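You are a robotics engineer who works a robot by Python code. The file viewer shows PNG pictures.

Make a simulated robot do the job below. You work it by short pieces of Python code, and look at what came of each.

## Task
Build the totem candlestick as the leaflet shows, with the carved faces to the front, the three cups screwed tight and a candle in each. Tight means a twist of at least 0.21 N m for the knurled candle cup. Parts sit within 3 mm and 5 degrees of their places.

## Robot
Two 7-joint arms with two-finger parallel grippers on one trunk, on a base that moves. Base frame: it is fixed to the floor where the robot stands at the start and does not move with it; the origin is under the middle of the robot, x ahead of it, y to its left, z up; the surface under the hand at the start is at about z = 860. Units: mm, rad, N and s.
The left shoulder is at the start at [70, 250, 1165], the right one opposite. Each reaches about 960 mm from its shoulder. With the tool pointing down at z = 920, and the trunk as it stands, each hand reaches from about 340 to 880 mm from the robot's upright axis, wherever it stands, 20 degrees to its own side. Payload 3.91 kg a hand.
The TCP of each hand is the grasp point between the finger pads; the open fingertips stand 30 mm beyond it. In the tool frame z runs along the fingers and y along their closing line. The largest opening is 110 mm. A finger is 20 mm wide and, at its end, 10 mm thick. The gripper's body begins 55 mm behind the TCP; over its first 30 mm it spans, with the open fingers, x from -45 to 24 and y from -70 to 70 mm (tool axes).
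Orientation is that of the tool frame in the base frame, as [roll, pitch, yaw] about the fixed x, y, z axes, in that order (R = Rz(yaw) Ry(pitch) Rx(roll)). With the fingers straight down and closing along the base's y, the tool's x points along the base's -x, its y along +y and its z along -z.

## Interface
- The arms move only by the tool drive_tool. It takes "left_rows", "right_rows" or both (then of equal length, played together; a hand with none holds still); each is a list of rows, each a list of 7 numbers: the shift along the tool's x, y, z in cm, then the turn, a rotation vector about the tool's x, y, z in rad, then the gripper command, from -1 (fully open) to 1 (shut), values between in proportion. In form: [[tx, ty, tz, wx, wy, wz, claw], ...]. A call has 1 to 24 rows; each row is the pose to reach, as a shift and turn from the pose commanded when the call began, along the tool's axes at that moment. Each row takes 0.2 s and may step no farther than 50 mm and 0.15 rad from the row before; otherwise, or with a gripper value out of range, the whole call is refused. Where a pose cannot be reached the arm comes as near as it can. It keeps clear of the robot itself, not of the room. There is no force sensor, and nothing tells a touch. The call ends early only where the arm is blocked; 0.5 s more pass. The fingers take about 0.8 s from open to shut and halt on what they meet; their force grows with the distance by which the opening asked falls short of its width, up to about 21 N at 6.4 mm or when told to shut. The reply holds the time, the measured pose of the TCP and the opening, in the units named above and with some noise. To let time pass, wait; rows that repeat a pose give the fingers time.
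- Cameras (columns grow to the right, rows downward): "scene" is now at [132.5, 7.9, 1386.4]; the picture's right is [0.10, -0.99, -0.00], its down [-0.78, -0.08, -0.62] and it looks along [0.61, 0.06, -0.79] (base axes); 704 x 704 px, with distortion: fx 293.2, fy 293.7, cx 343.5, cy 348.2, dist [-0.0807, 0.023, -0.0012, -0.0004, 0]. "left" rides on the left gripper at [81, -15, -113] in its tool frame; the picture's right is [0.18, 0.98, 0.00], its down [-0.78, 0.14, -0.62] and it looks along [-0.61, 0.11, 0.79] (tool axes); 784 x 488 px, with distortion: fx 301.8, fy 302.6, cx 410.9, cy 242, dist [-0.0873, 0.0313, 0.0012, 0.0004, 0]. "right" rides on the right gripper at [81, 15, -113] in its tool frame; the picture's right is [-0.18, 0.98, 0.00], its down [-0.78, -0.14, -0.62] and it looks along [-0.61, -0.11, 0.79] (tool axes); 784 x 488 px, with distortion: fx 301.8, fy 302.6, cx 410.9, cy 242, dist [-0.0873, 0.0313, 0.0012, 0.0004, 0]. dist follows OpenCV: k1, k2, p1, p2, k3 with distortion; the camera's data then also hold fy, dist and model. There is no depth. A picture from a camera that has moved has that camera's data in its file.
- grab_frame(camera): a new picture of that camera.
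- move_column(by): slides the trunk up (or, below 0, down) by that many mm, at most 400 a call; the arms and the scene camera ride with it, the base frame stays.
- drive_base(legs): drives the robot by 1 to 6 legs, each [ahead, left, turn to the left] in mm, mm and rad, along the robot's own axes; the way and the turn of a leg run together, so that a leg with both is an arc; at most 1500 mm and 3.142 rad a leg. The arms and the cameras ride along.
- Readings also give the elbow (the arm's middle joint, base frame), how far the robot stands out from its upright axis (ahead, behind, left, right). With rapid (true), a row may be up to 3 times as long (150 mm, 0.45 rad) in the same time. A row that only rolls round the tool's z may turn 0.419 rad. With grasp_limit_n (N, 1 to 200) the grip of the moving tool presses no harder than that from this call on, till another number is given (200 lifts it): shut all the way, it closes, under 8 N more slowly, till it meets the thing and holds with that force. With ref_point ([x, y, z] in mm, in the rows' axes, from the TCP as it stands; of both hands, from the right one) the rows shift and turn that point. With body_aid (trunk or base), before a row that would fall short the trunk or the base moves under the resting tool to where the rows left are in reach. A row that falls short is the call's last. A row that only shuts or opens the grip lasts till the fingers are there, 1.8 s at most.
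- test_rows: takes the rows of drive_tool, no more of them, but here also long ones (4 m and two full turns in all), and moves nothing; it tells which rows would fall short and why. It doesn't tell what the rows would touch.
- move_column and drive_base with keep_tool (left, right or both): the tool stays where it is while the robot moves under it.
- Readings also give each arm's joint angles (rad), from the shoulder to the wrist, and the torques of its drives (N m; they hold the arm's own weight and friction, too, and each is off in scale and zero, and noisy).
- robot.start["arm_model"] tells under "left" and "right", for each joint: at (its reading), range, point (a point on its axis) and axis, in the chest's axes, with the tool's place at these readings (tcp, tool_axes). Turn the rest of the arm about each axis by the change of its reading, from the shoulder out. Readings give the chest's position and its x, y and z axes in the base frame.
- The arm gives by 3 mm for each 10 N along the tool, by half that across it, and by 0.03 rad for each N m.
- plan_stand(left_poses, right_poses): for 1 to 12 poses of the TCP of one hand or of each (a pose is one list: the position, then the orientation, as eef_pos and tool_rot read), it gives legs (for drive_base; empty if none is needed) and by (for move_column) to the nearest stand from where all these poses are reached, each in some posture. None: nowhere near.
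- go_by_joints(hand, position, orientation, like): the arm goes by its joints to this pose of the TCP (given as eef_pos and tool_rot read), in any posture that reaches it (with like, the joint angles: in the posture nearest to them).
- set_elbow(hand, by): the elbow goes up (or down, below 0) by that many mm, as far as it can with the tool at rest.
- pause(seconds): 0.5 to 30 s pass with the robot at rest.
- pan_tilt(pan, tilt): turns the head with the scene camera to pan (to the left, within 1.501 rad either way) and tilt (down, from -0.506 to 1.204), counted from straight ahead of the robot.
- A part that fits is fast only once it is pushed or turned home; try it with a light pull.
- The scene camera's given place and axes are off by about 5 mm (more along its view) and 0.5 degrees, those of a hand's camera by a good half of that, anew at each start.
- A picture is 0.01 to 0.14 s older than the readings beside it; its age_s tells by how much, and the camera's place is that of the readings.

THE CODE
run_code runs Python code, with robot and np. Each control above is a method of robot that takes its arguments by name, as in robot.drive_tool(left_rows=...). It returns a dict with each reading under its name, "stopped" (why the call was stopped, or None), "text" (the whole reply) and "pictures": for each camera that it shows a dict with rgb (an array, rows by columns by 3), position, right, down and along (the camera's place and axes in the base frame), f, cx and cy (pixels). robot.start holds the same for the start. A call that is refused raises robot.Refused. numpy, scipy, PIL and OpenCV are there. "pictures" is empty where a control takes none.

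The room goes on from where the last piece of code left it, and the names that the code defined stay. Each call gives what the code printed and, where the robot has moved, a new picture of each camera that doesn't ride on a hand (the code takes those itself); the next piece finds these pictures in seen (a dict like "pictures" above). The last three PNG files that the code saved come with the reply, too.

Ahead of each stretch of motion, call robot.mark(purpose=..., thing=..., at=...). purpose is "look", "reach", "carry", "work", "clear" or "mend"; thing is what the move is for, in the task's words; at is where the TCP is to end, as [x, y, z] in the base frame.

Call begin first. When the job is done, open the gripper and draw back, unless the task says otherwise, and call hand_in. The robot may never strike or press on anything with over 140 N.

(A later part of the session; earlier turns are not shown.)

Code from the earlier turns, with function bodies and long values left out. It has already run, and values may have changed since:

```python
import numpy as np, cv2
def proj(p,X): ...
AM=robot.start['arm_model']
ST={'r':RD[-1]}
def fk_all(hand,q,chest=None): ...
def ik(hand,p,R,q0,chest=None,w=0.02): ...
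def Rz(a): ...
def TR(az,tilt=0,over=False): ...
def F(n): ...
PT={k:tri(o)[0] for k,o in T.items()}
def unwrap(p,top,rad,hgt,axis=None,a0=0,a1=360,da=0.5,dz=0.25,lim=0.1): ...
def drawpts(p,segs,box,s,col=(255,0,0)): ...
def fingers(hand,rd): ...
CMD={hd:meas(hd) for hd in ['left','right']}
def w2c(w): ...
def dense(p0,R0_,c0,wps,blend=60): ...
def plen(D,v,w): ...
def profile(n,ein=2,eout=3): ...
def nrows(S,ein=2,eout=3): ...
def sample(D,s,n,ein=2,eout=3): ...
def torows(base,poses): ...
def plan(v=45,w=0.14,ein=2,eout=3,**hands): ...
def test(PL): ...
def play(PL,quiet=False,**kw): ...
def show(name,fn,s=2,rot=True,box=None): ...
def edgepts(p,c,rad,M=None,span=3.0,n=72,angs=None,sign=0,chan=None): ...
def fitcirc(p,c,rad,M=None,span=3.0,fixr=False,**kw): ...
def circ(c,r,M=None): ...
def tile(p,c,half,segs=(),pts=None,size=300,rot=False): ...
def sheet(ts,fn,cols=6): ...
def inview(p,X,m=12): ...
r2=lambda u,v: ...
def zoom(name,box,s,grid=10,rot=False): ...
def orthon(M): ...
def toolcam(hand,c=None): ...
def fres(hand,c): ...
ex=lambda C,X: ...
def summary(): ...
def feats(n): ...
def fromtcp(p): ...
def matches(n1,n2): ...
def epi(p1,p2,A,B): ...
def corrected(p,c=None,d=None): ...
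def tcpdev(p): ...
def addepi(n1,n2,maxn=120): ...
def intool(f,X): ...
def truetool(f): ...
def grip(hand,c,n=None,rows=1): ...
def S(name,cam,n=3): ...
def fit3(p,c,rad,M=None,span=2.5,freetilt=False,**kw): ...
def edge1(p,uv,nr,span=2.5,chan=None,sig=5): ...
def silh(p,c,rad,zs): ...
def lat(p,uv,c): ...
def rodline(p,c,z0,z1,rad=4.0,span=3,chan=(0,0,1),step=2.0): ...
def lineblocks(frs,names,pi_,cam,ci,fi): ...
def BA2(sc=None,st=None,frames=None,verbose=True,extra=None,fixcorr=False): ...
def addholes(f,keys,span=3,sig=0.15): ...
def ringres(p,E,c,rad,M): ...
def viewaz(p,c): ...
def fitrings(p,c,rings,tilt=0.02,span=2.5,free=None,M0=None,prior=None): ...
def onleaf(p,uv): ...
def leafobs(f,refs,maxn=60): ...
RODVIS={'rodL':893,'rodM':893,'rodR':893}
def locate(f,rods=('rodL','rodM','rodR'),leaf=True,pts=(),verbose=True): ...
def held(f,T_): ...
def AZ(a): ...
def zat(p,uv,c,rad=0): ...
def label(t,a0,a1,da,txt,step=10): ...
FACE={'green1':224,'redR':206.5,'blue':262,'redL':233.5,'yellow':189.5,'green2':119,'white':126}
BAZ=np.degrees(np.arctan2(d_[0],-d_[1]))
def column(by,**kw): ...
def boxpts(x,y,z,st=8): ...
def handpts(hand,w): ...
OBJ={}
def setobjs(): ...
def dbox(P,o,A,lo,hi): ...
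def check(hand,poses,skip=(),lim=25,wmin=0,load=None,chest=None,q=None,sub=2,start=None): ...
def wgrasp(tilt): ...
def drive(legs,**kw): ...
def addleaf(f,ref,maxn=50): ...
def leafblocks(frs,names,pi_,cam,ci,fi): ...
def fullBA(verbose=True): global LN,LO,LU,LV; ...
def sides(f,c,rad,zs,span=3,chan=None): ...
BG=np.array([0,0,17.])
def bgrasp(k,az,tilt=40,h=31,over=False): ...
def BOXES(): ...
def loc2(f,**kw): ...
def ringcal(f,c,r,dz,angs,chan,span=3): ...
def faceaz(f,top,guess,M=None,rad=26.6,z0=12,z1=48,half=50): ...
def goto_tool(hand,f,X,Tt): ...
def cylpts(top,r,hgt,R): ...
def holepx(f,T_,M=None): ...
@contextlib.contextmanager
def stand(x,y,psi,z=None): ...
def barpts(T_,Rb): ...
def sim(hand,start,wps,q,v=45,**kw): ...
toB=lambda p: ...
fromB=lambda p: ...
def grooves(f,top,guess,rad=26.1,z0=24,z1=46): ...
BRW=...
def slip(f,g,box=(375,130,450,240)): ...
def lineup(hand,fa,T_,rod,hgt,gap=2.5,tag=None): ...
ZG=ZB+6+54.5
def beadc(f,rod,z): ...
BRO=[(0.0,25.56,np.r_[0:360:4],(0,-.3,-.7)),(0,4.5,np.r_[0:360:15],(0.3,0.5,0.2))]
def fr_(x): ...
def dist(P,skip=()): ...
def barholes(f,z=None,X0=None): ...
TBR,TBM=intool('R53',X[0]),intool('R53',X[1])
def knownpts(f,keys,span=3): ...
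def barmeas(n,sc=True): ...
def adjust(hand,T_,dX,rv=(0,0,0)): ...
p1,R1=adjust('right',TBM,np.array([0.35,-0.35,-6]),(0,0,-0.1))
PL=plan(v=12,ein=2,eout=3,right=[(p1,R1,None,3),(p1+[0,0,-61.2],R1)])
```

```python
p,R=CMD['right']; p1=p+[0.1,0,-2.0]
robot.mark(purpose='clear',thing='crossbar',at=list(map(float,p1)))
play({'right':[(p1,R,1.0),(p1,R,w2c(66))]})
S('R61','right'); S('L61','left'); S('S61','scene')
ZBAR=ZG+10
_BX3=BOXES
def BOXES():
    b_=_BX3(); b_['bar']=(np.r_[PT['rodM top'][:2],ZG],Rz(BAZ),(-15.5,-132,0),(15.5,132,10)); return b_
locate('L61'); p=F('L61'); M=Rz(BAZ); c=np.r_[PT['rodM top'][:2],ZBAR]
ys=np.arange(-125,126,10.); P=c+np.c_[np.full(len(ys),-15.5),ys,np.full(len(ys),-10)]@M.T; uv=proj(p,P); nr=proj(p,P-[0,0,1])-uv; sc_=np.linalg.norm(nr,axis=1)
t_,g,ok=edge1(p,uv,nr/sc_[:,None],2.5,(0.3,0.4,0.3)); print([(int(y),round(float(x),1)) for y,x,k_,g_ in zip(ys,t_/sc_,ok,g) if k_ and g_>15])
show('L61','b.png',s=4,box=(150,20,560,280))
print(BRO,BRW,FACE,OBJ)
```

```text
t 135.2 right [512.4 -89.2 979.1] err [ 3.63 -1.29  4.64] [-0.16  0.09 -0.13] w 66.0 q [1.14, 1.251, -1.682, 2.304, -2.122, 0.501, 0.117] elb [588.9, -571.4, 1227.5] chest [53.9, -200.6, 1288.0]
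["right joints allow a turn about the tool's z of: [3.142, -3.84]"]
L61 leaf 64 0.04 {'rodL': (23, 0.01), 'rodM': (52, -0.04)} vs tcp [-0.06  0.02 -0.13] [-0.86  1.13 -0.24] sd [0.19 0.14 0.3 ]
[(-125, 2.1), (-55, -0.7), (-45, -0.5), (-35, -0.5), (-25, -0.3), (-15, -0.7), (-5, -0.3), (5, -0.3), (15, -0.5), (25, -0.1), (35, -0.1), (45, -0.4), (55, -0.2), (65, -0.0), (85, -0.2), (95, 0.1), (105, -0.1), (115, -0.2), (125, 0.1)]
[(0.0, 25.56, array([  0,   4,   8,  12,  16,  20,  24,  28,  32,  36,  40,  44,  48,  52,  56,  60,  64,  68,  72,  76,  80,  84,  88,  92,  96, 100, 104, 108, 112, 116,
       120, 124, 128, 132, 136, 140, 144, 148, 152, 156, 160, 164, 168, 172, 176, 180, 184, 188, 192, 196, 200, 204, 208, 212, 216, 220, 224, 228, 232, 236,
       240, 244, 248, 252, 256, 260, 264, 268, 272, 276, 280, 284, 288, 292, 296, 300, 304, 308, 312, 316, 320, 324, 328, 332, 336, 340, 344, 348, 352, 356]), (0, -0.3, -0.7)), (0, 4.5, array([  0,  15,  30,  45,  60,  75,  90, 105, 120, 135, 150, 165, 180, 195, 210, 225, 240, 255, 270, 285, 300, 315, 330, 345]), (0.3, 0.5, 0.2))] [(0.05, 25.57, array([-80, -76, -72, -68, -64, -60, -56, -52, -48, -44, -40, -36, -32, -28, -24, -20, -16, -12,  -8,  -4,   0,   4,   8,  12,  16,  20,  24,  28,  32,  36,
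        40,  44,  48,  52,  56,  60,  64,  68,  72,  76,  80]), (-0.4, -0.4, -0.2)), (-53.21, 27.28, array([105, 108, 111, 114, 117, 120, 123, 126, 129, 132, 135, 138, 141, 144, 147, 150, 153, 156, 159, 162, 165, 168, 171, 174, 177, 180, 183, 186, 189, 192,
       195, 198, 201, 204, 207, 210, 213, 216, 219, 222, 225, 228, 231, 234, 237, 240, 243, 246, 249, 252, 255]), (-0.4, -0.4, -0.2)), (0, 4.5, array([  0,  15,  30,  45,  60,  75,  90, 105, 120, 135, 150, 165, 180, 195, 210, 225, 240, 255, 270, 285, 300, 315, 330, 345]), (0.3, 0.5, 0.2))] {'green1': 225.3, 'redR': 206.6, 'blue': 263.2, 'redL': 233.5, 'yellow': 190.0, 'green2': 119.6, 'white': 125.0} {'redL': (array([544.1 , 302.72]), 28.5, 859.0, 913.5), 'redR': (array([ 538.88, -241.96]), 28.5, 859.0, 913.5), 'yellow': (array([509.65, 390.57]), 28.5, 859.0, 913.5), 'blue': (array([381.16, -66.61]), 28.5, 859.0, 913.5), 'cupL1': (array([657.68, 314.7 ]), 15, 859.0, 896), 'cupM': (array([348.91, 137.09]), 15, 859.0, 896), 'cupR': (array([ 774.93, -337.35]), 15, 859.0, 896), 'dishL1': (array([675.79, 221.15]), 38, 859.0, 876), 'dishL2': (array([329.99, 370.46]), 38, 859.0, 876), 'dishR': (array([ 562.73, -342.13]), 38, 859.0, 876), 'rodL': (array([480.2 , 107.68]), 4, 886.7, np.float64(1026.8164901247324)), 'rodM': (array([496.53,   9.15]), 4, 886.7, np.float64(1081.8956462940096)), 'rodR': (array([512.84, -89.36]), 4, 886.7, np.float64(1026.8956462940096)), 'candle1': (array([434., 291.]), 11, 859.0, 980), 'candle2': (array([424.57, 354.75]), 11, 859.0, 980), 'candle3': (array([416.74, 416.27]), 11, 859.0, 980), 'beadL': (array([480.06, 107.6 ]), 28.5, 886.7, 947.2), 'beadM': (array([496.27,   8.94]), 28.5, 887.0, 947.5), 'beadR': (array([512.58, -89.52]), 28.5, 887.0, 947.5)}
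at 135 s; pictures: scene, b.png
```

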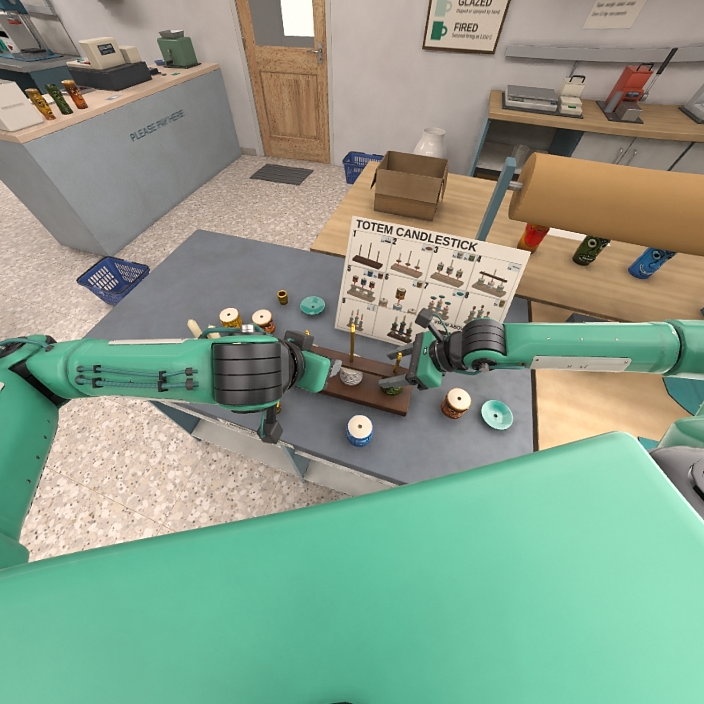

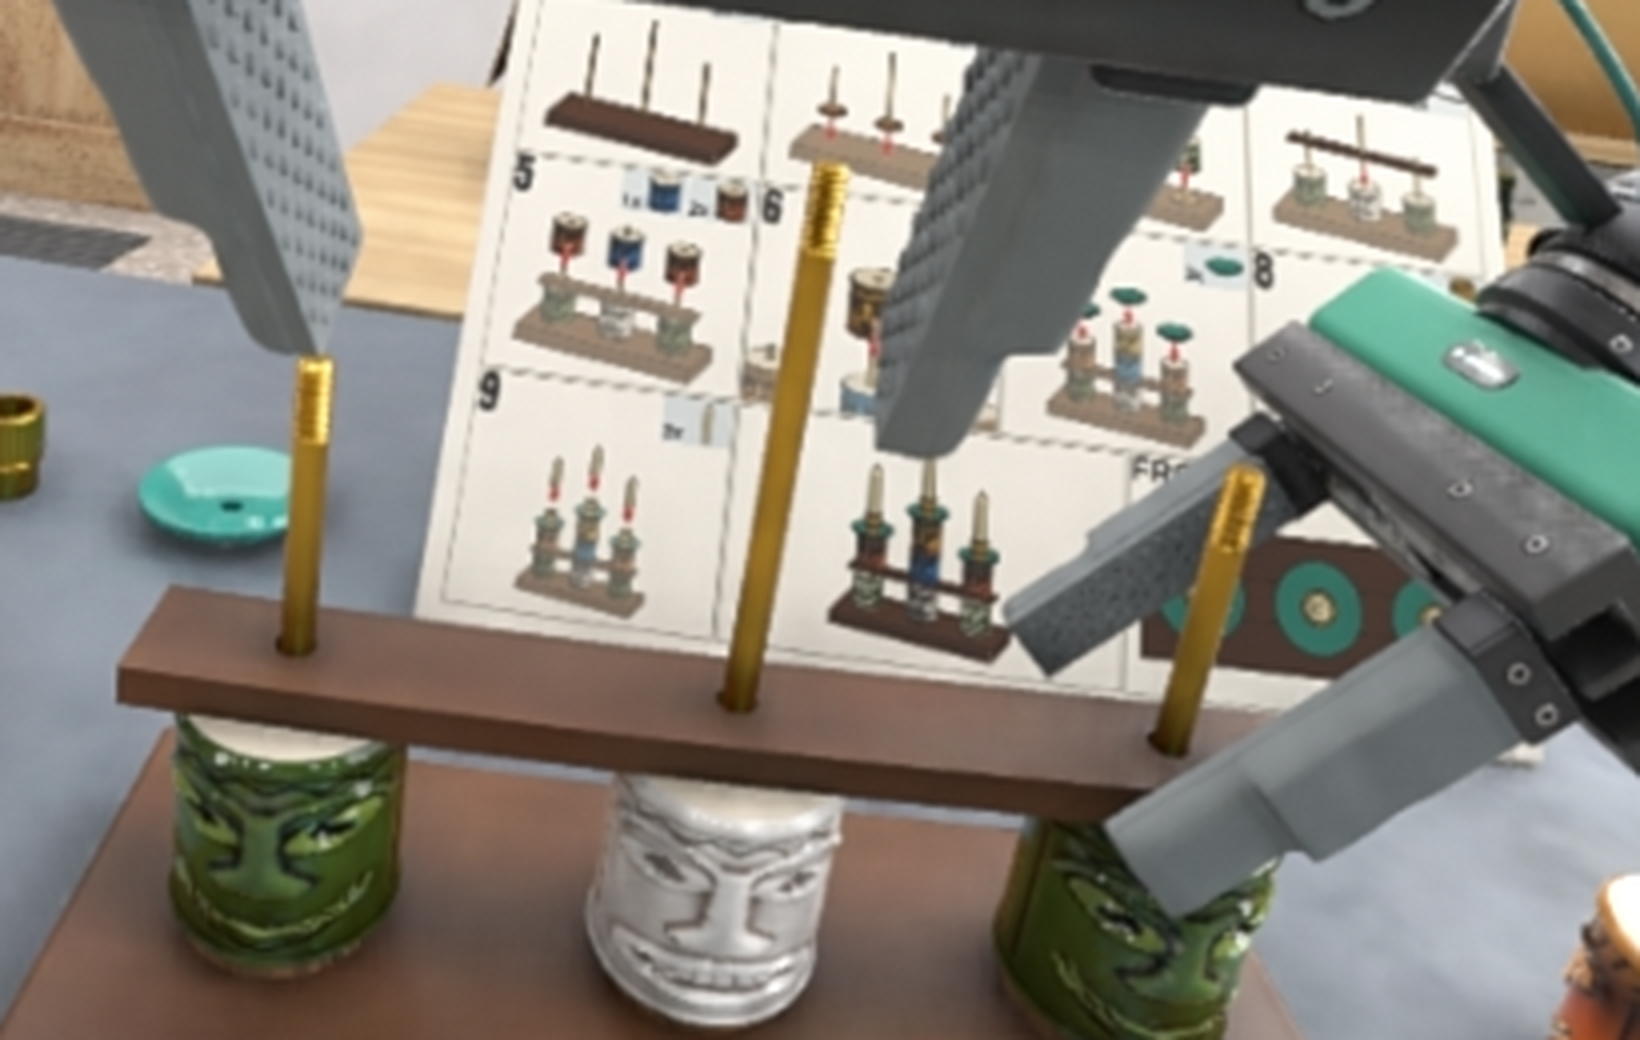

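```python
def clear1(hand,p,R,w,skip=(),q=None):
    out=[]
    for k,P in handpts(hand,w).items():
        for o,d in dist(P@R.T+p,skip).items(): out.append((round(float(d.min())),k+'-'+o))
    return sorted(out)[:2]
def bplace(rod,zbot,az,tilt,over,h=31):
    R=TR(az,tilt,over); return np.r_[PT[rod+' top'][:2],zbot+h]-R@BG,R
def options(hand,k,rod,zbot,rot,azs,tilts,over,h=31):
    for tilt in tilts:
        for az in azs:
            p1,R1=bgrasp(k,az-rot,tilt,h,over); p2,R2=bplace(rod,zbot,az,tilt,over,h); q=ST['r'][hand+'_joint angles']
            q1,e1,_=ik(hand,p1,R1,q); q2,e2,_=ik(hand,p2,R2,q1); q3,e3,_=ik(hand,p2+[0,0,PT[rod+' top'][2]+20-zbot],R2,q2)
            print(k,'tilt',tilt,'az',az,'pick',clear1(hand,p1,R1,76,(k,'table')),'seat',clear1(hand,p2,R2,68,('bar',)),'ik',round(e1),round(e2),round(e3),q1[4:].round(1),q3[4:].round(1))
options('right','blue','rodM',ZBAR,-73.9,(20,35,50,65),(35,42),True)
OBJ['blue2']=(PT['rodM top'][:2],28.5,ZBAR,ZBAR+54.5)
options('left','redL','rodL',ZBAR,-44.2,(-70,-50,-30,-10,10),(0,12,25),False)
options('right','redR','rodR',ZBAR,-17.3,(60,80,100),(0,20,40),True)
del OBJ['blue2']
```

```text
blue tilt 35 az 20 pick [(18, 'finger-base'), (32, 'body-beadR')] seat [(18, 'body-rodM'), (25, 'finger-beadM')] ik 0 0 0 [-2.8  1.   0.7] [-2.2  2.   1.9]
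blue tilt 35 az 35 pick [(15, 'finger-base'), (19, 'body-beadR')] seat [(18, 'body-rodM'), (22, 'body-rodR')] ik 0 0 0 [-2.5  0.8  0.3] [-2.3  2.   1.5]
blue tilt 35 az 50 pick [(-2, 'body-beadR'), (4, 'body-bar')] seat [(3, 'body-rodR'), (16, 'finger-rodR')] ik 0 0 0 [-2.2  0.7 -0. ] [-2.2  1.7  1.3]
blue tilt 35 az 65 pick [(-4, 'body-bar'), (-4, 'body-beadR')] seat [(0, 'body-rodR'), (18, 'body-rodM')] ik 0 0 0 [-1.9  0.7 -0.5] [-2.1  1.5  1. ]
blue tilt 42 az 20 pick [(18, 'finger-base'), (28, 'body-base')] seat [(25, 'finger-beadM'), (27, 'body-rodM')] ik 0 0 0 [-2.9  0.9  0.6] [-2.3  2.   2. ]
blue tilt 42 az 35 pick [(15, 'finger-base'), (19, 'body-beadR')] seat [(22, 'body-rodR'), (25, 'finger-beadM')] ik 0 0 0 [-2.6  0.7  0.3] [-2.5  2.   1.5]
blue tilt 42 az 50 pick [(-2, 'body-beadR'), (0, 'body-bar')] seat [(2, 'body-rodR'), (13, 'finger-rodR')] ik 0 0 0 [-2.2  0.5 -0.1] [-2.4  1.8  1.3]
blue tilt 42 az 65 pick [(-12, 'body-beadR'), (-4, 'body-rodR')] seat [(-2, 'body-rodR'), (13, 'finger-rodR')] ik 0 0 0 [-1.7  0.6 -0.7] [-2.3  1.5  1. ]
redL tilt 0 az -70 pick [(29, 'cam-candle1'), (30, 'finger-yellow')] seat [(29, 'finger-beadL'), (30, 'finger-rodL')] ik 0 0 0 [ 1.2 -1.5 -0.3] [ 1.4 -1.8 -0.5]
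redL tilt 0 az -50 pick [(15, 'finger-yellow'), (27, 'cam-candle1')] seat [(29, 'finger-beadL'), (30, 'finger-rodL')] ik 0 0 0 [ 1.1 -1.5  0. ] [ 1.4 -1.8 -0.1]
redL tilt 0 az -30 pick [(10, 'finger-yellow'), (28, 'cam-candle1')] seat [(16, 'body-rodM'), (29, 'finger-beadL')] ik 0 0 0 [ 1.1 -1.5  0.4] [ 1.3 -1.8  0.2]
redL tilt 0 az -10 pick [(10, 'finger-yellow'), (48, 'body-candle2')] seat [(20, 'body-rodM'), (20, 'finger-blue2')] ik 0 0 0 [ 1.1 -1.5  0.7] [ 1.3 -1.9  0.6]
redL tilt 0 az 10 pick [(19, 'finger-yellow'), (38, 'body-candle1')] seat [(20, 'finger-blue2'), (26, 'body-rodM')] ik 0 0 0 [ 1.1 -1.6  1. ] [ 1.3 -1.9  0.9]
redL tilt 12 az -70 pick [(4, 'cam-candle2'), (19, 'cam-candle1')] seat [(27, 'finger-beadL'), (30, 'finger-rodL')] ik 0 0 0 [ 1.2 -1.3 -0.3] [ 1.5 -1.6 -0.5]
redL tilt 12 az -50 pick [(5, 'cam-candle1'), (11, 'finger-yellow')] seat [(27, 'finger-beadL'), (30, 'finger-rodL')] ik 0 0 0 [ 1.1 -1.3  0.1] [ 1.4 -1.6 -0.2]
redL tilt 12 az -30 pick [(8, 'cam-candle1'), (10, 'finger-yellow')] seat [(27, 'finger-beadL'), (30, 'finger-rodL')] ik 0 0 0 [ 1.  -1.3  0.5] [ 1.3 -1.6  0.2]
redL tilt 12 az -10 pick [(11, 'finger-yellow'), (35, 'body-candle2')] seat [(20, 'body-rodM'), (21, 'finger-blue2')] ik 0 0 0 [ 1.  -1.4  0.8] [ 1.3 -1.7  0.6]
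redL tilt 12 az 10 pick [(17, 'body-candle1'), (20, 'finger-yellow')] seat [(20, 'finger-blue2'), (26, 'body-rodM')] ik 0 0 0 [ 0.9 -1.5  1.2] [ 1.2 -1.7  1. ]
redL tilt 25 az -70 pick [(-10, 'cam-candle2'), (10, 'body-candle1')] seat [(26, 'finger-beadL'), (30, 'finger-rodL')] ik 0 0 0 [ 1.2 -1.1 -0.4] [ 1.6 -1.5 -0.6]
redL tilt 25 az -50 pick [(4, 'cam-candle1'), (7, 'finger-yellow')] seat [(26, 'finger-beadL'), (30, 'finger-rodL')] ik 0 0 0 [ 1.1 -1.   0.1] [ 1.5 -1.4 -0.2]
redL tilt 25 az -30 pick [(8, 'cam-candle1'), (9, 'wrist-candle1')] seat [(26, 'finger-beadL'), (30, 'finger-rodL')] ik 0 0 0 [ 0.9 -1.1  0.6] [ 1.3 -1.3  0.2]
redL tilt 25 az -10 pick [(11, 'finger-yellow'), (13, 'body-candle1')] seat [(22, 'finger-blue2'), (26, 'finger-beadL')] ik 0 0 0 [ 0.8 -1.2  1. ] [ 1.1 -1.4  0.7]
redL tilt 25 az 10 pick [(2, 'body-candle1'), (16, 'finger-candle1')] seat [(20, 'finger-blue2'), (26, 'body-rodM')] ik 0 0 0 [ 0.7 -1.4  1.3] [ 1.  -1.6  1. ]
redR tilt 0 az 60 pick [(44, 'finger-dishR'), (62, 'cam-bar')] seat [(29, 'finger-beadR'), (30, 'finger-rodR')] ik 0 0 0 [-2.1  1.2  0.4] [-1.6  1.6  1. ]
redR tilt 0 az 80 pick [(32, 'cam-rodR'), (55, 'cam-bar')] seat [(29, 'finger-beadR'), (30, 'finger-rodR')] ik 0 0 0 [-2.1  1.2  0.1] [-1.6  1.6  0.6]
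redR tilt 0 az 100 pick [(31, 'cam-rodR'), (53, 'finger-dishR')] seat [(23, 'cam-rodM'), (29, 'finger-beadR')] ik 0 0 0 [-2.1  1.2 -0.3] [-1.6  1.6  0.3]
redR tilt 20 az 60 pick [(45, 'finger-dishR'), (67, 'body-dishR')] seat [(26, 'finger-beadR'), (30, 'finger-rodR')] ik 0 0 0 [-2.3  0.8  0.4] [-1.9  1.4  1. ]
redR tilt 20 az 80 pick [(58, 'finger-dishR'), (67, 'body-dishR')] seat [(26, 'finger-beadR'), (30, 'finger-rodR')] ik 0 0 0 [-2.   0.8 -0.1] [-1.8  1.3  0.6]
redR tilt 20 az 100 pick [(53, 'finger-dishR'), (67, 'body-dishR')] seat [(26, 'finger-beadR'), (30, 'finger-rodR')] ik 0 0 0 [-1.8  0.8 -0.6] [-1.7  1.2  0.2]
redR tilt 40 az 60 pick [(40, 'finger-dishR'), (41, 'body-dishR')] seat [(25, 'finger-beadR'), (30, 'finger-rodR')] ik 0 0 21 [-2.9  0.3  0.8] [-2.3  1.1  1.2]
redR tilt 40 az 80 pick [(41, 'body-dishR'), (51, 'finger-dishR')] seat [(25, 'finger-beadR'), (30, 'finger-rodR')] ik 0 0 3 [-1.7  0.3 -0.6] [-2.1  1.   0.6]
redR tilt 40 az 100 pick [(41, 'body-dishR'), (47, 'finger-dishR')] seat [(25, 'finger-beadR'), (30, 'finger-rodR')] ik 0 0 0 [-1.2  0.6 -1.3] [-1.7  0.9  0. ]
at 135 s; pictures: none, as the robot has not moved
```

```python
options('left','blue','rodM',ZBAR,-73.9,(-45,-30,-15,0),(36,42),False)
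print(AM['left']['range'])
```

```text
blue tilt 36 az -45 pick [(40, 'finger-base'), (67, 'finger-beadR')] seat [(2, 'body-rodM'), (16, 'body-rodL')] ik 0 0 0 [ 0.2 -1.8  1.7] [ 1.3 -1.3  0.1]
blue tilt 36 az -30 pick [(31, 'finger-base'), (59, 'finger-beadR')] seat [(2, 'body-rodM'), (7, 'body-rodL')] ik 0 0 0 [ 0.2 -2.   1.9] [ 1.2 -1.3  0.5]
blue tilt 36 az -15 pick [(24, 'finger-base'), (54, 'finger-beadR')] seat [(2, 'body-rodM'), (24, 'body-rodL')] ik 0 0 0 [ 0.6 -2.   2.4] [ 1.2 -1.   1. ]
blue tilt 36 az 0 pick [(21, 'finger-base'), (46, 'body-beadR')] seat [(2, 'body-rodM'), (25, 'finger-beadM')] ik 0 0 0 [ 0.8 -2.   2.7] [ 1.1 -1.1  1.4]
blue tilt 42 az -45 pick [(40, 'finger-base'), (67, 'finger-beadR')] seat [(8, 'body-rodL'), (11, 'body-rodM')] ik 0 0 0 [ 0.1 -1.9  1.7] [ 1.3 -1.1  0.1]
blue tilt 42 az -30 pick [(31, 'finger-base'), (58, 'finger-beadR')] seat [(4, 'body-rodL'), (11, 'body-rodM')] ik 0 0 0 [ 0.3 -2.   2.1] [ 0.6 -0.1  1.7]
blue tilt 42 az -15 pick [(24, 'finger-base'), (54, 'finger-beadR')] seat [(11, 'body-rodM'), (23, 'body-rodL')] ik 0 0 0 [ 0.7 -2.   2.5] [ 0.9 -0.5  1.6]
blue tilt 42 az 0 pick [(21, 'finger-base'), (48, 'body-beadR')] seat [(11, 'body-rodM'), (25, 'finger-beadM')] ik 0 0 0 [ 0.9 -2.   2.8] [ 1.  -0.9  1.7]
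[[-1.15192, 2.96706], [-0.40143, 2.56563], [-2.56563, 2.56563], [0.03491, 2.51327], [-2.86234, 2.86234], [-2.00713, 2.00713], [-3.00197, 3.00197]]
at 135 s; pictures: none, as the robot has not moved
```

```python
options('left','blue','rodM',ZBAR,106.1,(5,15,25,35),(44,),False)
options('right','blue','rodM',ZBAR,-73.9,(30,36,42),(28,32),True)
b=ST['r']['robot x, y, heading']; print(b)
with stand(53,-200,np.degrees(b[2])-15):
    options('right','blue','rodM',ZBAR,-73.9,(25,30,36),(30,35),True)
```

```text
blue tilt 44 az 5 pick [(1, 'body-beadM'), (9, 'body-bar')] seat [(14, 'body-rodM'), (25, 'finger-beadM')] ik 0 0 0 [ 1.5 -1.4 -1.2] [ 0.  -1.9  0.3]
blue tilt 44 az 15 pick [(15, 'body-beadM'), (15, 'finger-base')] seat [(14, 'body-rodM'), (25, 'finger-beadM')] ik 0 0 0 [ 1.4 -1.2 -1. ] [-0.  -2.   0.5]
blue tilt 44 az 25 pick [(16, 'cam-cupM'), (16, 'finger-base')] seat [(14, 'body-rodM'), (25, 'finger-beadM')] ik 0 0 0 [ 1.4 -1.1 -0.8] [ 0.4 -2.   1.2]
blue tilt 44 az 35 pick [(19, 'finger-base'), (30, 'cam-cupM')] seat [(14, 'body-rodM'), (21, 'body-rodR')] ik 0 0 2 [ 1.3 -0.8 -0.5] [-0.5 -2.   0.5]
blue tilt 28 az 30 pick [(16, 'finger-base'), (24, 'body-beadR')] seat [(9, 'body-rodM'), (25, 'finger-beadM')] ik 0 0 0 [-2.5  1.   0.5] [-2.1  2.   1.6]
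blue tilt 28 az 36 pick [(15, 'finger-base'), (18, 'body-beadR')] seat [(9, 'body-rodM'), (23, 'body-rodR')] ik 0 0 0 [-2.4  0.9  0.4] [-2.1  1.9  1.5]
blue tilt 28 az 42 pick [(10, 'body-beadR'), (15, 'finger-base')] seat [(9, 'body-rodM'), (16, 'body-rodR')] ik 0 0 0 [-2.3  0.9  0.2] [-2.1  1.8  1.4]
blue tilt 32 az 30 pick [(16, 'finger-base'), (24, 'body-beadR')] seat [(14, 'body-rodM'), (25, 'finger-beadM')] ik 0 0 0 [-2.6  0.9  0.5] [-2.2  2.   1.6]
blue tilt 32 az 36 pick [(15, 'finger-base'), (18, 'body-beadR')] seat [(14, 'body-rodM'), (22, 'body-rodR')] ik 0 0 0 [-2.5  0.9  0.3] [-2.2  2.   1.5]
blue tilt 32 az 42 pick [(10, 'body-beadR'), (15, 'finger-base')] seat [(14, 'body-rodM'), (15, 'body-rodR')] ik 0 0 0 [-2.4  0.8  0.2] [-2.2  1.9  1.4]
[48.8, -199.3, 0.662]
blue tilt 30 az 25 pick [(17, 'finger-base'), (28, 'body-beadR')] seat [(12, 'body-rodM'), (25, 'finger-beadM')] ik 0 0 0 [-2.4  1.   0.4] [-2.3  2.   1.5]
blue tilt 30 az 30 pick [(16, 'finger-base'), (24, 'body-beadR')] seat [(12, 'body-rodM'), (25, 'finger-beadM')] ik 0 0 0 [-2.3  0.9  0.3] [-2.3  2.   1.4]
blue tilt 30 az 36 pick [(15, 'finger-base'), (18, 'body-beadR')] seat [(12, 'body-rodM'), (22, 'body-rodR')] ik 0 0 0 [-2.3  0.9  0.2] [-2.2  1.9  1.4]
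blue tilt 35 az 25 pick [(16, 'finger-base'), (28, 'body-beadR')] seat [(18, 'body-rodM'), (25, 'finger-beadM')] ik 0 0 0 [-2.5  0.9  0.4] [-2.4  2.   1.5]
blue tilt 35 az 30 pick [(16, 'finger-base'), (24, 'body-beadR')] seat [(18, 'body-rodM'), (25, 'finger-beadM')] ik 0 0 0 [-2.4  0.9  0.3] [-2.4  2.   1.4]
blue tilt 35 az 36 pick [(15, 'finger-base'), (18, 'body-beadR')] seat [(18, 'body-rodM'), (21, 'body-rodR')] ik 0 0 0 [-2.3  0.8  0.1] [-2.4  1.9  1.3]
at 135 s; pictures: none, as the robot has not moved
```

```python
pB,RB_=bgrasp('blue',52,43,31,False); pR_,RR_=bgrasp('redR',99.3+17.3,30,31,True)
pr,Rr=CMD['right']
wl=[(pB-RB_[:,2]*75+[0,0,25],RB_,w2c(80),60),(pB-RB_[:,2]*38+[0,0,6],RB_,w2c(80))]
wr=[(pr+[12,-70,45],Rr,None,40),(pR_-RR_[:,2]*85+[0,0,5],RR_,w2c(80),40),(pR_-RR_[:,2]*42,RR_,w2c(80))]
PL=plan(v=40,left=wl,right=wr); ql=check('left',PL['left'],lim=40); qr=check('right',PL['right'],lim=30); print(test(PL))
print([np.round(fk_all('left',q)[2][3]).tolist() for q in ql[::2]]); print(np.array(ql[::2]))
p2,R2=bplace('rodM',ZBAR,52-73.9,43,False)
seq=[(pB,RB_,0),(pB+[0,0,120],RB_,0),(p2+[0,0,145],R2,0),(p2,R2,0)]
print(robot.test_rows(left_rows=torows(CMD['left'],[PL['left'][len(PL['left'])//2],PL['left'][-1]]+seq))['text'])
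e,q=sim('left',PL['left'][-1],[(pB,RB_,w2c(76))],ql[-1],skip=('blue',))
e,q=sim('left',e,[(pB+[0,0,130],RB_),(p2+[-30,0,165],R2),(p2+[0,0,145],R2)],q,skip=('blue',))
e,q=sim('left',e,[(p2,R2)],q,skip=('blue',))
```

```text
left ik err 0.0 q [ 1.32 -0.3  -2.08  1.99  0.81 -1.96  2.64] elbow [ 322.  153. 1186.] | finger-blue 14@9
right ik err 0.0 q [ 1.15  1.6  -1.74  2.21 -1.47  0.73 -0.97] elbow [ 511. -669. 1280.] | finger-beadR 4@0, finger-redR 13@9, finger-bar 14@0, body-rodR 22@0, finger-rodR 25@0
(10, "left hand would fall short: row 6, 7, 8, 9, 10 (row 6: the arm would meet the robot's body; short by 7.0 mm and 0.035 rad; the last pose is in reach with the trunk moved by 50.0 mm; with body_aid the robot looks for a place from which the rows are in reach)")
[[143.0, 362.0, 1153.0], [190.0, 308.0, 1115.0], [274.0, 247.0, 1175.0], [326.0, 160.0, 1213.0], [323.0, 151.0, 1188.0]]
[[ 1.19  0.41 -1.44  2.41  0.63 -1.64  1.28]
 [ 1.11  0.22 -1.54  2.38  0.45 -1.89  1.53]
 [ 1.29 -0.03 -1.82  2.27  0.6  -2.01  2.11]
 [ 1.39 -0.29 -1.98  2.1   0.86 -2.01  2.59]
 [ 1.32 -0.31 -2.06  2.    0.82 -1.98  2.64]]
left hand would fall short: row 1, 2 (row 1: the arm would meet the robot's body; short by 9.0 mm and 0.035 rad; another posture of the arm reaches the last pose; with body_aid the robot looks for a place from which the rows are in reach)
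left ik err 0.0 q [ 1.31 -0.27 -2.14  1.93  0.75 -1.86  2.61] elbow [ 316.  165. 1179.] | finger-table 15@2
   rows 3 elbow z min 1179
left ik err 0.0 q [ 1.84  0.36 -1.85  2.12  1.05 -0.76  1.02] elbow [ 169.  359. 1387.] | finger-table 22@0
   rows 15 elbow z min 1187
left ik err 0.0 q [ 1.53  0.33 -1.96  2.03  0.64 -0.75  1.12] elbow [ 187.  361. 1266.] | body-rodM 12@5, body-rodL 14@5, finger-bar 15@5, finger-rodL 19@5
   rows 6 elbow z min 1266
at 135 s; pictures: scene
```

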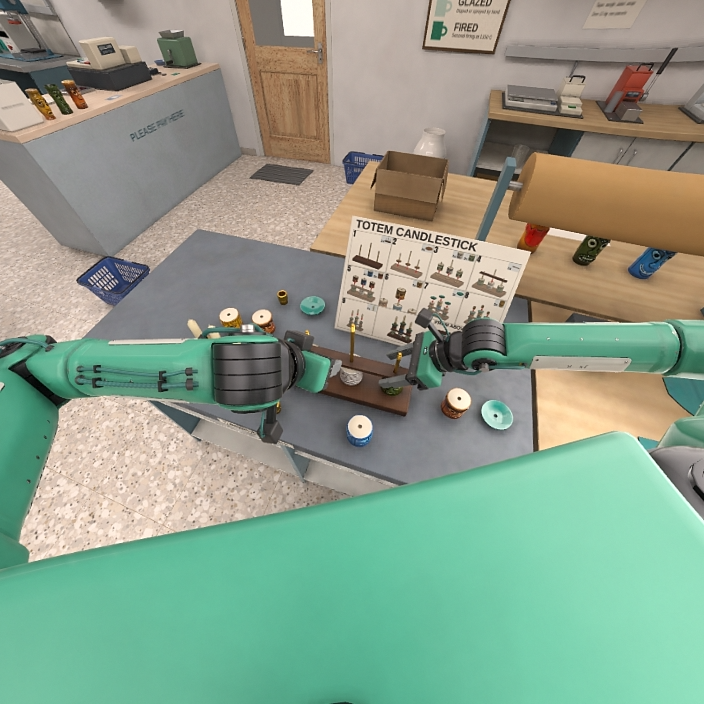

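```python
for azp,tl in((36,30),(40,27),(32,32)):
    pB,RB_=bgrasp('blue',azp+73.9,tl,34,True); p2,R2=bplace('rodM',ZBAR,azp,tl,True,34)
    wr=[(pr+[8,-75,45],Rr,None,50),(pB-RB_[:,2]*95+[0,-15,10],RB_,w2c(80),50),(pB-RB_[:,2]*45,RB_,w2c(80))]
    PL=plan(v=40,right=wr); qr=check('right',PL['right'],lim=25)
    e,q=sim('right',PL['right'][-1],[(pB,RB_,w2c(76))],qr[-1],skip=('blue','table'))
    e,q=sim('right',e,[(pB+[0,0,130],RB_),(p2+[-40,-30,165],R2),(p2+[0,0,140],R2)],q,skip=('blue','table'),v=20)
    e,q=sim('right',e,[(p2,R2)],q,skip=('blue','bar'))
    seq=[PL['right'][3],PL['right'][-1],(pB,RB_,0),(pB+[0,0,130],RB_,0),(p2+[-40,-30,165],R2,0),(p2+[0,0,140],R2,0),(p2,R2,0),(p2-R2[:,2]*70,R2,0)]
    print(robot.test_rows(right_rows=torows(CMD['right'],seq))['text']); print()
```

```text
right ik err 8.0 q [ 1.2   0.99 -1.87  2.46 -2.38  0.88  0.39] elbow [ 629. -482. 1197.] | finger-beadR 3@0, finger-bar 13@1, finger-blue 16@8, finger-rodR 22@3, body-rodR 22@0
right ik err 0.0 q [ 1.12  0.9  -1.87  2.37 -2.47  0.86  0.43] elbow [ 629. -452. 1167.] | finger-base 16@2, body-beadR 18@2
   rows 3 elbow z min 1167
right ik err 16.1 q [ 2.25  0.47 -2.19  2.33 -1.86  1.09  1.91] elbow [ 590. -310. 1508.] | body-beadR 18@0, finger-base 18@0
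   rows 21 elbow z min 1170
right ik err 0.0 q [ 1.93  0.38 -2.33  2.27 -2.28  1.11  2.16] elbow [ 624. -244. 1407.] | body-rodM 12@4, body-rodR 24@5
   rows 6 elbow z min 1407
right hand would fall short: row 4, 5, 6 (row 4: joint 4 at its end (1 is at the shoulder); short by 33.0 mm and 0.0 rad; another posture of the arm reaches the last pose; with body_aid the robot looks for a place from which the rows are in reach)

right ik err 3.5 q [ 1.19  0.97 -1.81  2.44 -2.27  0.94  0.28] elbow [ 631. -472. 1192.] | finger-beadR 3@0, finger-bar 13@1, finger-blue 16@8, finger-rodR 18@3, body-rodR 22@0
right ik err 0.0 q [ 1.11  0.88 -1.83  2.35 -2.37  0.92  0.31] elbow [ 629. -445. 1163.] | body-beadR 13@2, finger-base 16@2, body-bar 22@1, finger-beadR 25@1
   rows 3 elbow z min 1163
right ik err 9.4 q [ 1.99  0.61 -1.92  2.31 -1.86  1.31  1.7 ] elbow [ 637. -337. 1419.] | body-beadR 13@0, finger-base 18@0, body-bar 22@0
   rows 21 elbow z min 1166
right ik err 0.0 q [ 1.72  0.55 -2.09  2.26 -2.26  1.25  1.86] elbow [ 653. -299. 1330.] | body-rodM 8@4, body-rodR 21@5, finger-rodR 23@5
   rows 6 elbow z min 1330
right hand would fall short: row 4, 5 (row 4: joint 4 at its end (1 is at the shoulder); short by 12.0 mm and 0.0 rad; another posture of the arm reaches the last pose; with body_aid the robot looks for a place from which the rows are in reach)

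right ik err 12.8 q [ 1.25  1.   -1.96  2.48 -2.51  0.83  0.55] elbow [ 631. -481. 1206.] | finger-beadR 3@0, finger-bar 13@1, finger-blue 16@8, finger-rodR 22@2, body-rodR 22@0
right ik err 0.0 q [ 1.16  0.9  -1.95  2.38 -2.59  0.82  0.6 ] elbow [ 633. -449. 1176.] | finger-base 16@2, body-beadR 22@2
   rows 3 elbow z min 1176
right ik err 21.3 q [ 2.36  0.35 -2.31  2.33 -1.86  1.    2.07] elbow [ 553. -285. 1550.] | finger-base 18@0, body-beadR 22@0
   rows 21 elbow z min 1179
right ik err 0.0 q [ 2.01  0.25 -2.43  2.27 -2.28  1.07  2.36] elbow [ 597. -206. 1441.] | body-rodM 14@4
   rows 6 elbow z min 1441
right hand would fall short: row 4, 5, 6 (row 4: joint 4 at its end (1 is at the shoulder); short by 49.0 mm and 0.0 rad; another posture of the arm reaches the last pose; with body_aid the robot looks for a place from which the rows are in reach)
at 135 s; pictures: scene
```

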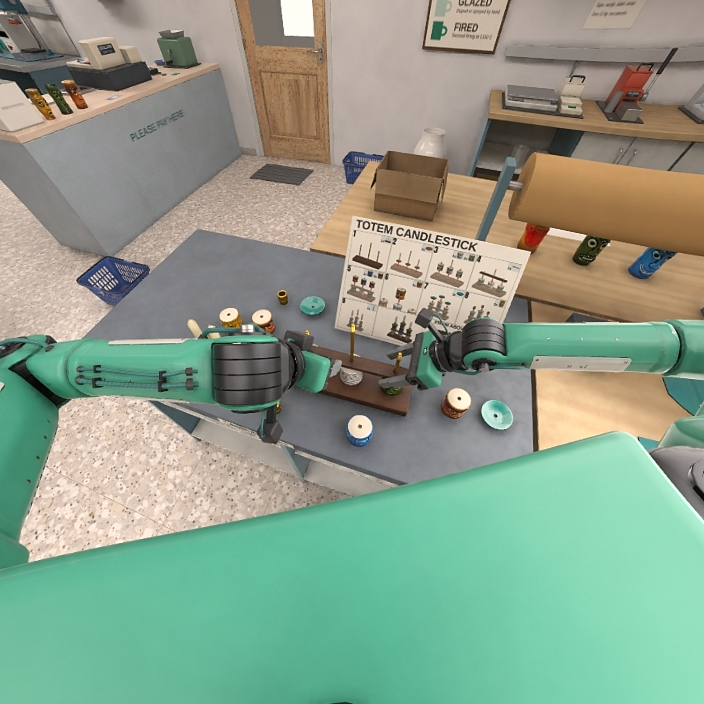

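```python
print(ST['r']['chest position'],ST['r']['chest axes'])
def reach(hand,items,q):
    for nm,p,R in items:
        for t in range(3): q,e1,e2=ik(hand,p,R,q)
        J=fk_all(hand,q)[2]; print('  ',hand,nm,'err',round(e1,1),q.round(2),'elb',J[3].round(),'d',round(np.linalg.norm(J[5]-J[1])))
    return q
for psi in (12,):
    with stand(53,-200,psi):
        print(psi); q=np.array([1.15,1.6,-1.74,2.21,-1.47,0.73,-0.97])
        pR_,RR_=bgrasp('redR',116.6,30,31,True); p2,R2=bplace('rodR',ZBAR,99.3,30,True)
        pB,RB_=bgrasp('blue',36+73.9,30,34,True); p3,R3=bplace('rodM',ZBAR,36,30,True,34)
        reach('right',[('redR',pR_,RR_),('hover',p2+[0,0,85],R2),('seat',p2,R2),('bluepre',pB-RB_[:,2]*90,RB_),('blue',pB,RB_),('up',pB+[0,0,200],RB_),('hover',p3+[0,0,140],R3),('seat',p3,R3),
             ('dishR',PT['dishR hole']+[0,0,30],TR(100,0,True)),('cupR',PT['cupR top']+[0,0,10],TR(60,0,True)),('rodR',PT['rodR top']+[0,0,40],TR(60,0,True))],q)
        q=np.array(ST['r']['left_joint angles'])
        pL_,RL_=bgrasp('redL',-75+44.2,0,31,False); p2,R2=bplace('rodL',ZBAR,-75,0,False); pY,RY=bgrasp('yellow',8,0,31,False); p3,R3=bplace('rodM',ZBAR+54.5,7.3,0,False)
        reach('left',[('redL',pL_,RL_),('hover',p2+[0,0,85],R2),('yellow',pY,RY),('hover',p3+[0,0,85],R3),('dishL1',PT['dishL1 hole']+[0,0,30],TR(0)),('dishL2',PT['dishL2 hole']+[0,0,30],TR(0)),
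             ('cupL1',PT['cupL1 top']+[0,0,10],TR(0)),('cupM',PT['cupM top']+[0,0,10],TR(0)),('rodL',PT['rodL top']+[0,0,40],TR(0)),('rodM',PT['rodM top']+[0,0,40],TR(0)),('c3',np.array([417,414,970]),TR(0)),('cM',PT['rodM top']+[0,0,160],TR(0)),('cR',PT['rodR top']+[0,0,160],TR(0))],q)
```

```text
[53.9, -200.6, 1288.0] [[0.7899, 0.6133, -0.003], [-0.6133, 0.7899, 0.0011], [0.0031, 0.001, 1.0]]
12
   right redR err 0.0 [ 1.22  0.88 -1.73  1.9  -1.5   0.89 -0.94] elb [ 478. -667. 1193.] d 480
   right hover err 0.0 [ 1.5   0.59 -1.59  2.05 -1.61  1.02 -0.07] elb [ 547. -562. 1264.] d 434
   right seat err 0.0 [ 1.37  0.58 -1.68  2.   -1.77  0.92 -0.09] elb [ 542. -558. 1219.] d 449
   right bluepre err 0.0 [ 1.31  0.58 -1.74  2.24 -1.94  0.94 -0.  ] elb [ 537. -558. 1196.] d 372
   right blue err 0.0 [ 1.16  0.44 -1.81  2.09 -2.11  0.9   0.03] elb [ 532. -510. 1139.] d 423
   right up err 0.0 [ 1.47  0.44 -1.53  2.26 -1.7   1.1   0.12] elb [ 562. -504. 1255.] d 364
   right hover err 0.0 [ 1.54  0.15 -1.49  2.   -2.08  1.57  1.41] elb [ 567. -387. 1280.] d 451
   right seat err 0.0 [ 1.35  0.15 -1.7   1.95 -2.35  1.43  1.46] elb [ 558. -391. 1201.] d 466
   right dishR err 0.0 [ 1.38  0.9  -1.92  2.   -1.9   1.17 -0.35] elb [ 484. -672. 1233.] d 452
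   right cupR err 0.0 [ 1.37  0.66 -1.76  1.28 -1.63  1.23 -0.19] elb [ 532. -588. 1221.] d 642
   right rodR err 0.0 [ 1.6   0.31 -1.69  1.89 -1.57  1.46  0.73] elb [ 569. -453. 1300.] d 485
   left redL err 0.0 [ 1.05  0.99 -1.33  1.58  1.29 -1.37 -0.16] elb [ 200.  418. 1175.] d 570
   left hover err 0.0 [ 1.31  0.88 -1.29  2.1   1.47 -1.72 -0.32] elb [ 261.  401. 1226.] d 418
   left yellow err 0.0 [ 1.03  1.12 -1.32  1.52  1.35 -1.32  0.33] elb [ 155.  437. 1195.] d 587
   left hover err 0.0 [ 1.46  0.62 -1.32  2.05  1.58 -1.78  1.33] elb [ 348.  340. 1258.] d 436
   left dishL1 err 0.0 [ 1.21  0.61 -1.5   1.17  1.35 -1.34  0.37] elb [ 333.  332. 1172.] d 664
   left dishL2 err 0.0 [ 1.06  1.51 -1.63  1.98  1.3  -1.07  0.33] elb [  19.  455. 1267.] d 458
   left cupL1 err 0.0 [ 1.26  0.73 -1.55  1.12  1.44 -1.31  0.2 ] elb [ 304.  366. 1195.] d 673
   left cupM err 0.0 [ 1.04  1.12 -1.63  2.3   1.03 -1.34  1.04] elb [ 153.  436. 1191.] d 352
   left rodL err 0.0 [ 1.36  0.89 -1.42  2.1   1.46 -1.63  0.99] elb [ 259.  405. 1238.] d 419
   left rodM err 0.0 [ 1.47  0.63 -1.39  2.05  1.55 -1.72  1.2 ] elb [ 345.  343. 1258.] d 434
   left c3 err 0.0 [ 1.24  1.41 -1.54  1.78  1.46 -1.3   0.18] elb [  64.  458. 1262.] d 517
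   left cM err 0.0 [ 1.81  0.63 -1.47  1.98  1.86 -1.72  1.18] elb [ 338.  339. 1373.] d 457
   left cR err 0.0 [ 1.74  0.38 -1.53  1.91  1.76 -1.62  1.32] elb [ 402.  264. 1356.] d 479
at 135 s; pictures: none, as the robot has not moved
```

```python
pR_,RR_=bgrasp('redR',116.6,30,31,True); pL_,RL_=bgrasp('redL',-78+44.2,0,31,False)
wr=[(pr+[12,-75,50],Rr,None,40),(pR_-RR_[:,2]*95+[0,0,5],RR_,w2c(80),40),(pR_-RR_[:,2]*55,RR_,w2c(80))]
wl=[(pL_+[-25,-45,175],RL_,w2c(80),110),(pL_+[0,0,58],RL_,w2c(80))]
PL=plan(v=42,left=wl,right=wr); ql=check('left',PL['left'],lim=45); qr=check('right',PL['right'],lim=30); n,tx=test(PL); print(n,tx)
if 'every row' in tx:
    robot.mark(purpose='reach',thing='red beads',at=list(map(float,pR_)))
    play(PL); S('R62','right'); S('L62','left'); S('S62','scene'); show('R62','a.png',rot=False); show('L62','b.png')
```

```text
left ik err 0.0 q [ 1.31  0.33 -1.48  1.18  1.34 -1.49 -0.4 ] elbow [ 179.  353. 1191.] | finger-redL 24@11, finger-rodL 35@4, finger-yellow 45@11
right ik err 0.0 q [ 1.16  1.62 -1.73  2.22 -1.44  0.76 -0.99] elbow [ 503. -676. 1285.] | finger-beadR 4@0, finger-bar 14@1, body-rodR 21@0, finger-redR 21@11, finger-rodR 25@1
12 every row is in reach
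t 138.2 left [543.6 299.8 965.7] err [-0.2  -2.55  0.4 ] [-0.22 -0.27  0.53] w 79.2 q [1.318, 0.339, -1.492, 1.21, 1.351, -1.471, -0.37] elb [175.3, 358.7, 1195.4] chest [53.3, -200.6, 1289.0]
t 138.2 right [ 557.1 -275.5  955.9] err [ 2.45 -1.35  3.25] [-0.01  0.2  -0.24] w 79.8 q [1.133, 1.637, -1.693, 2.222, -1.421, 0.766, -1.007] elb [497.0, -676.2, 1292.1] chest [53.3, -200.6, 1289.0]
["left joints allow a turn about the tool's z of: [2.618, -3.491]", "right joints allow a turn about the tool's z of: [4.014, -1.92]"]
at 138 s; pictures: scene, a.png, b.png
```

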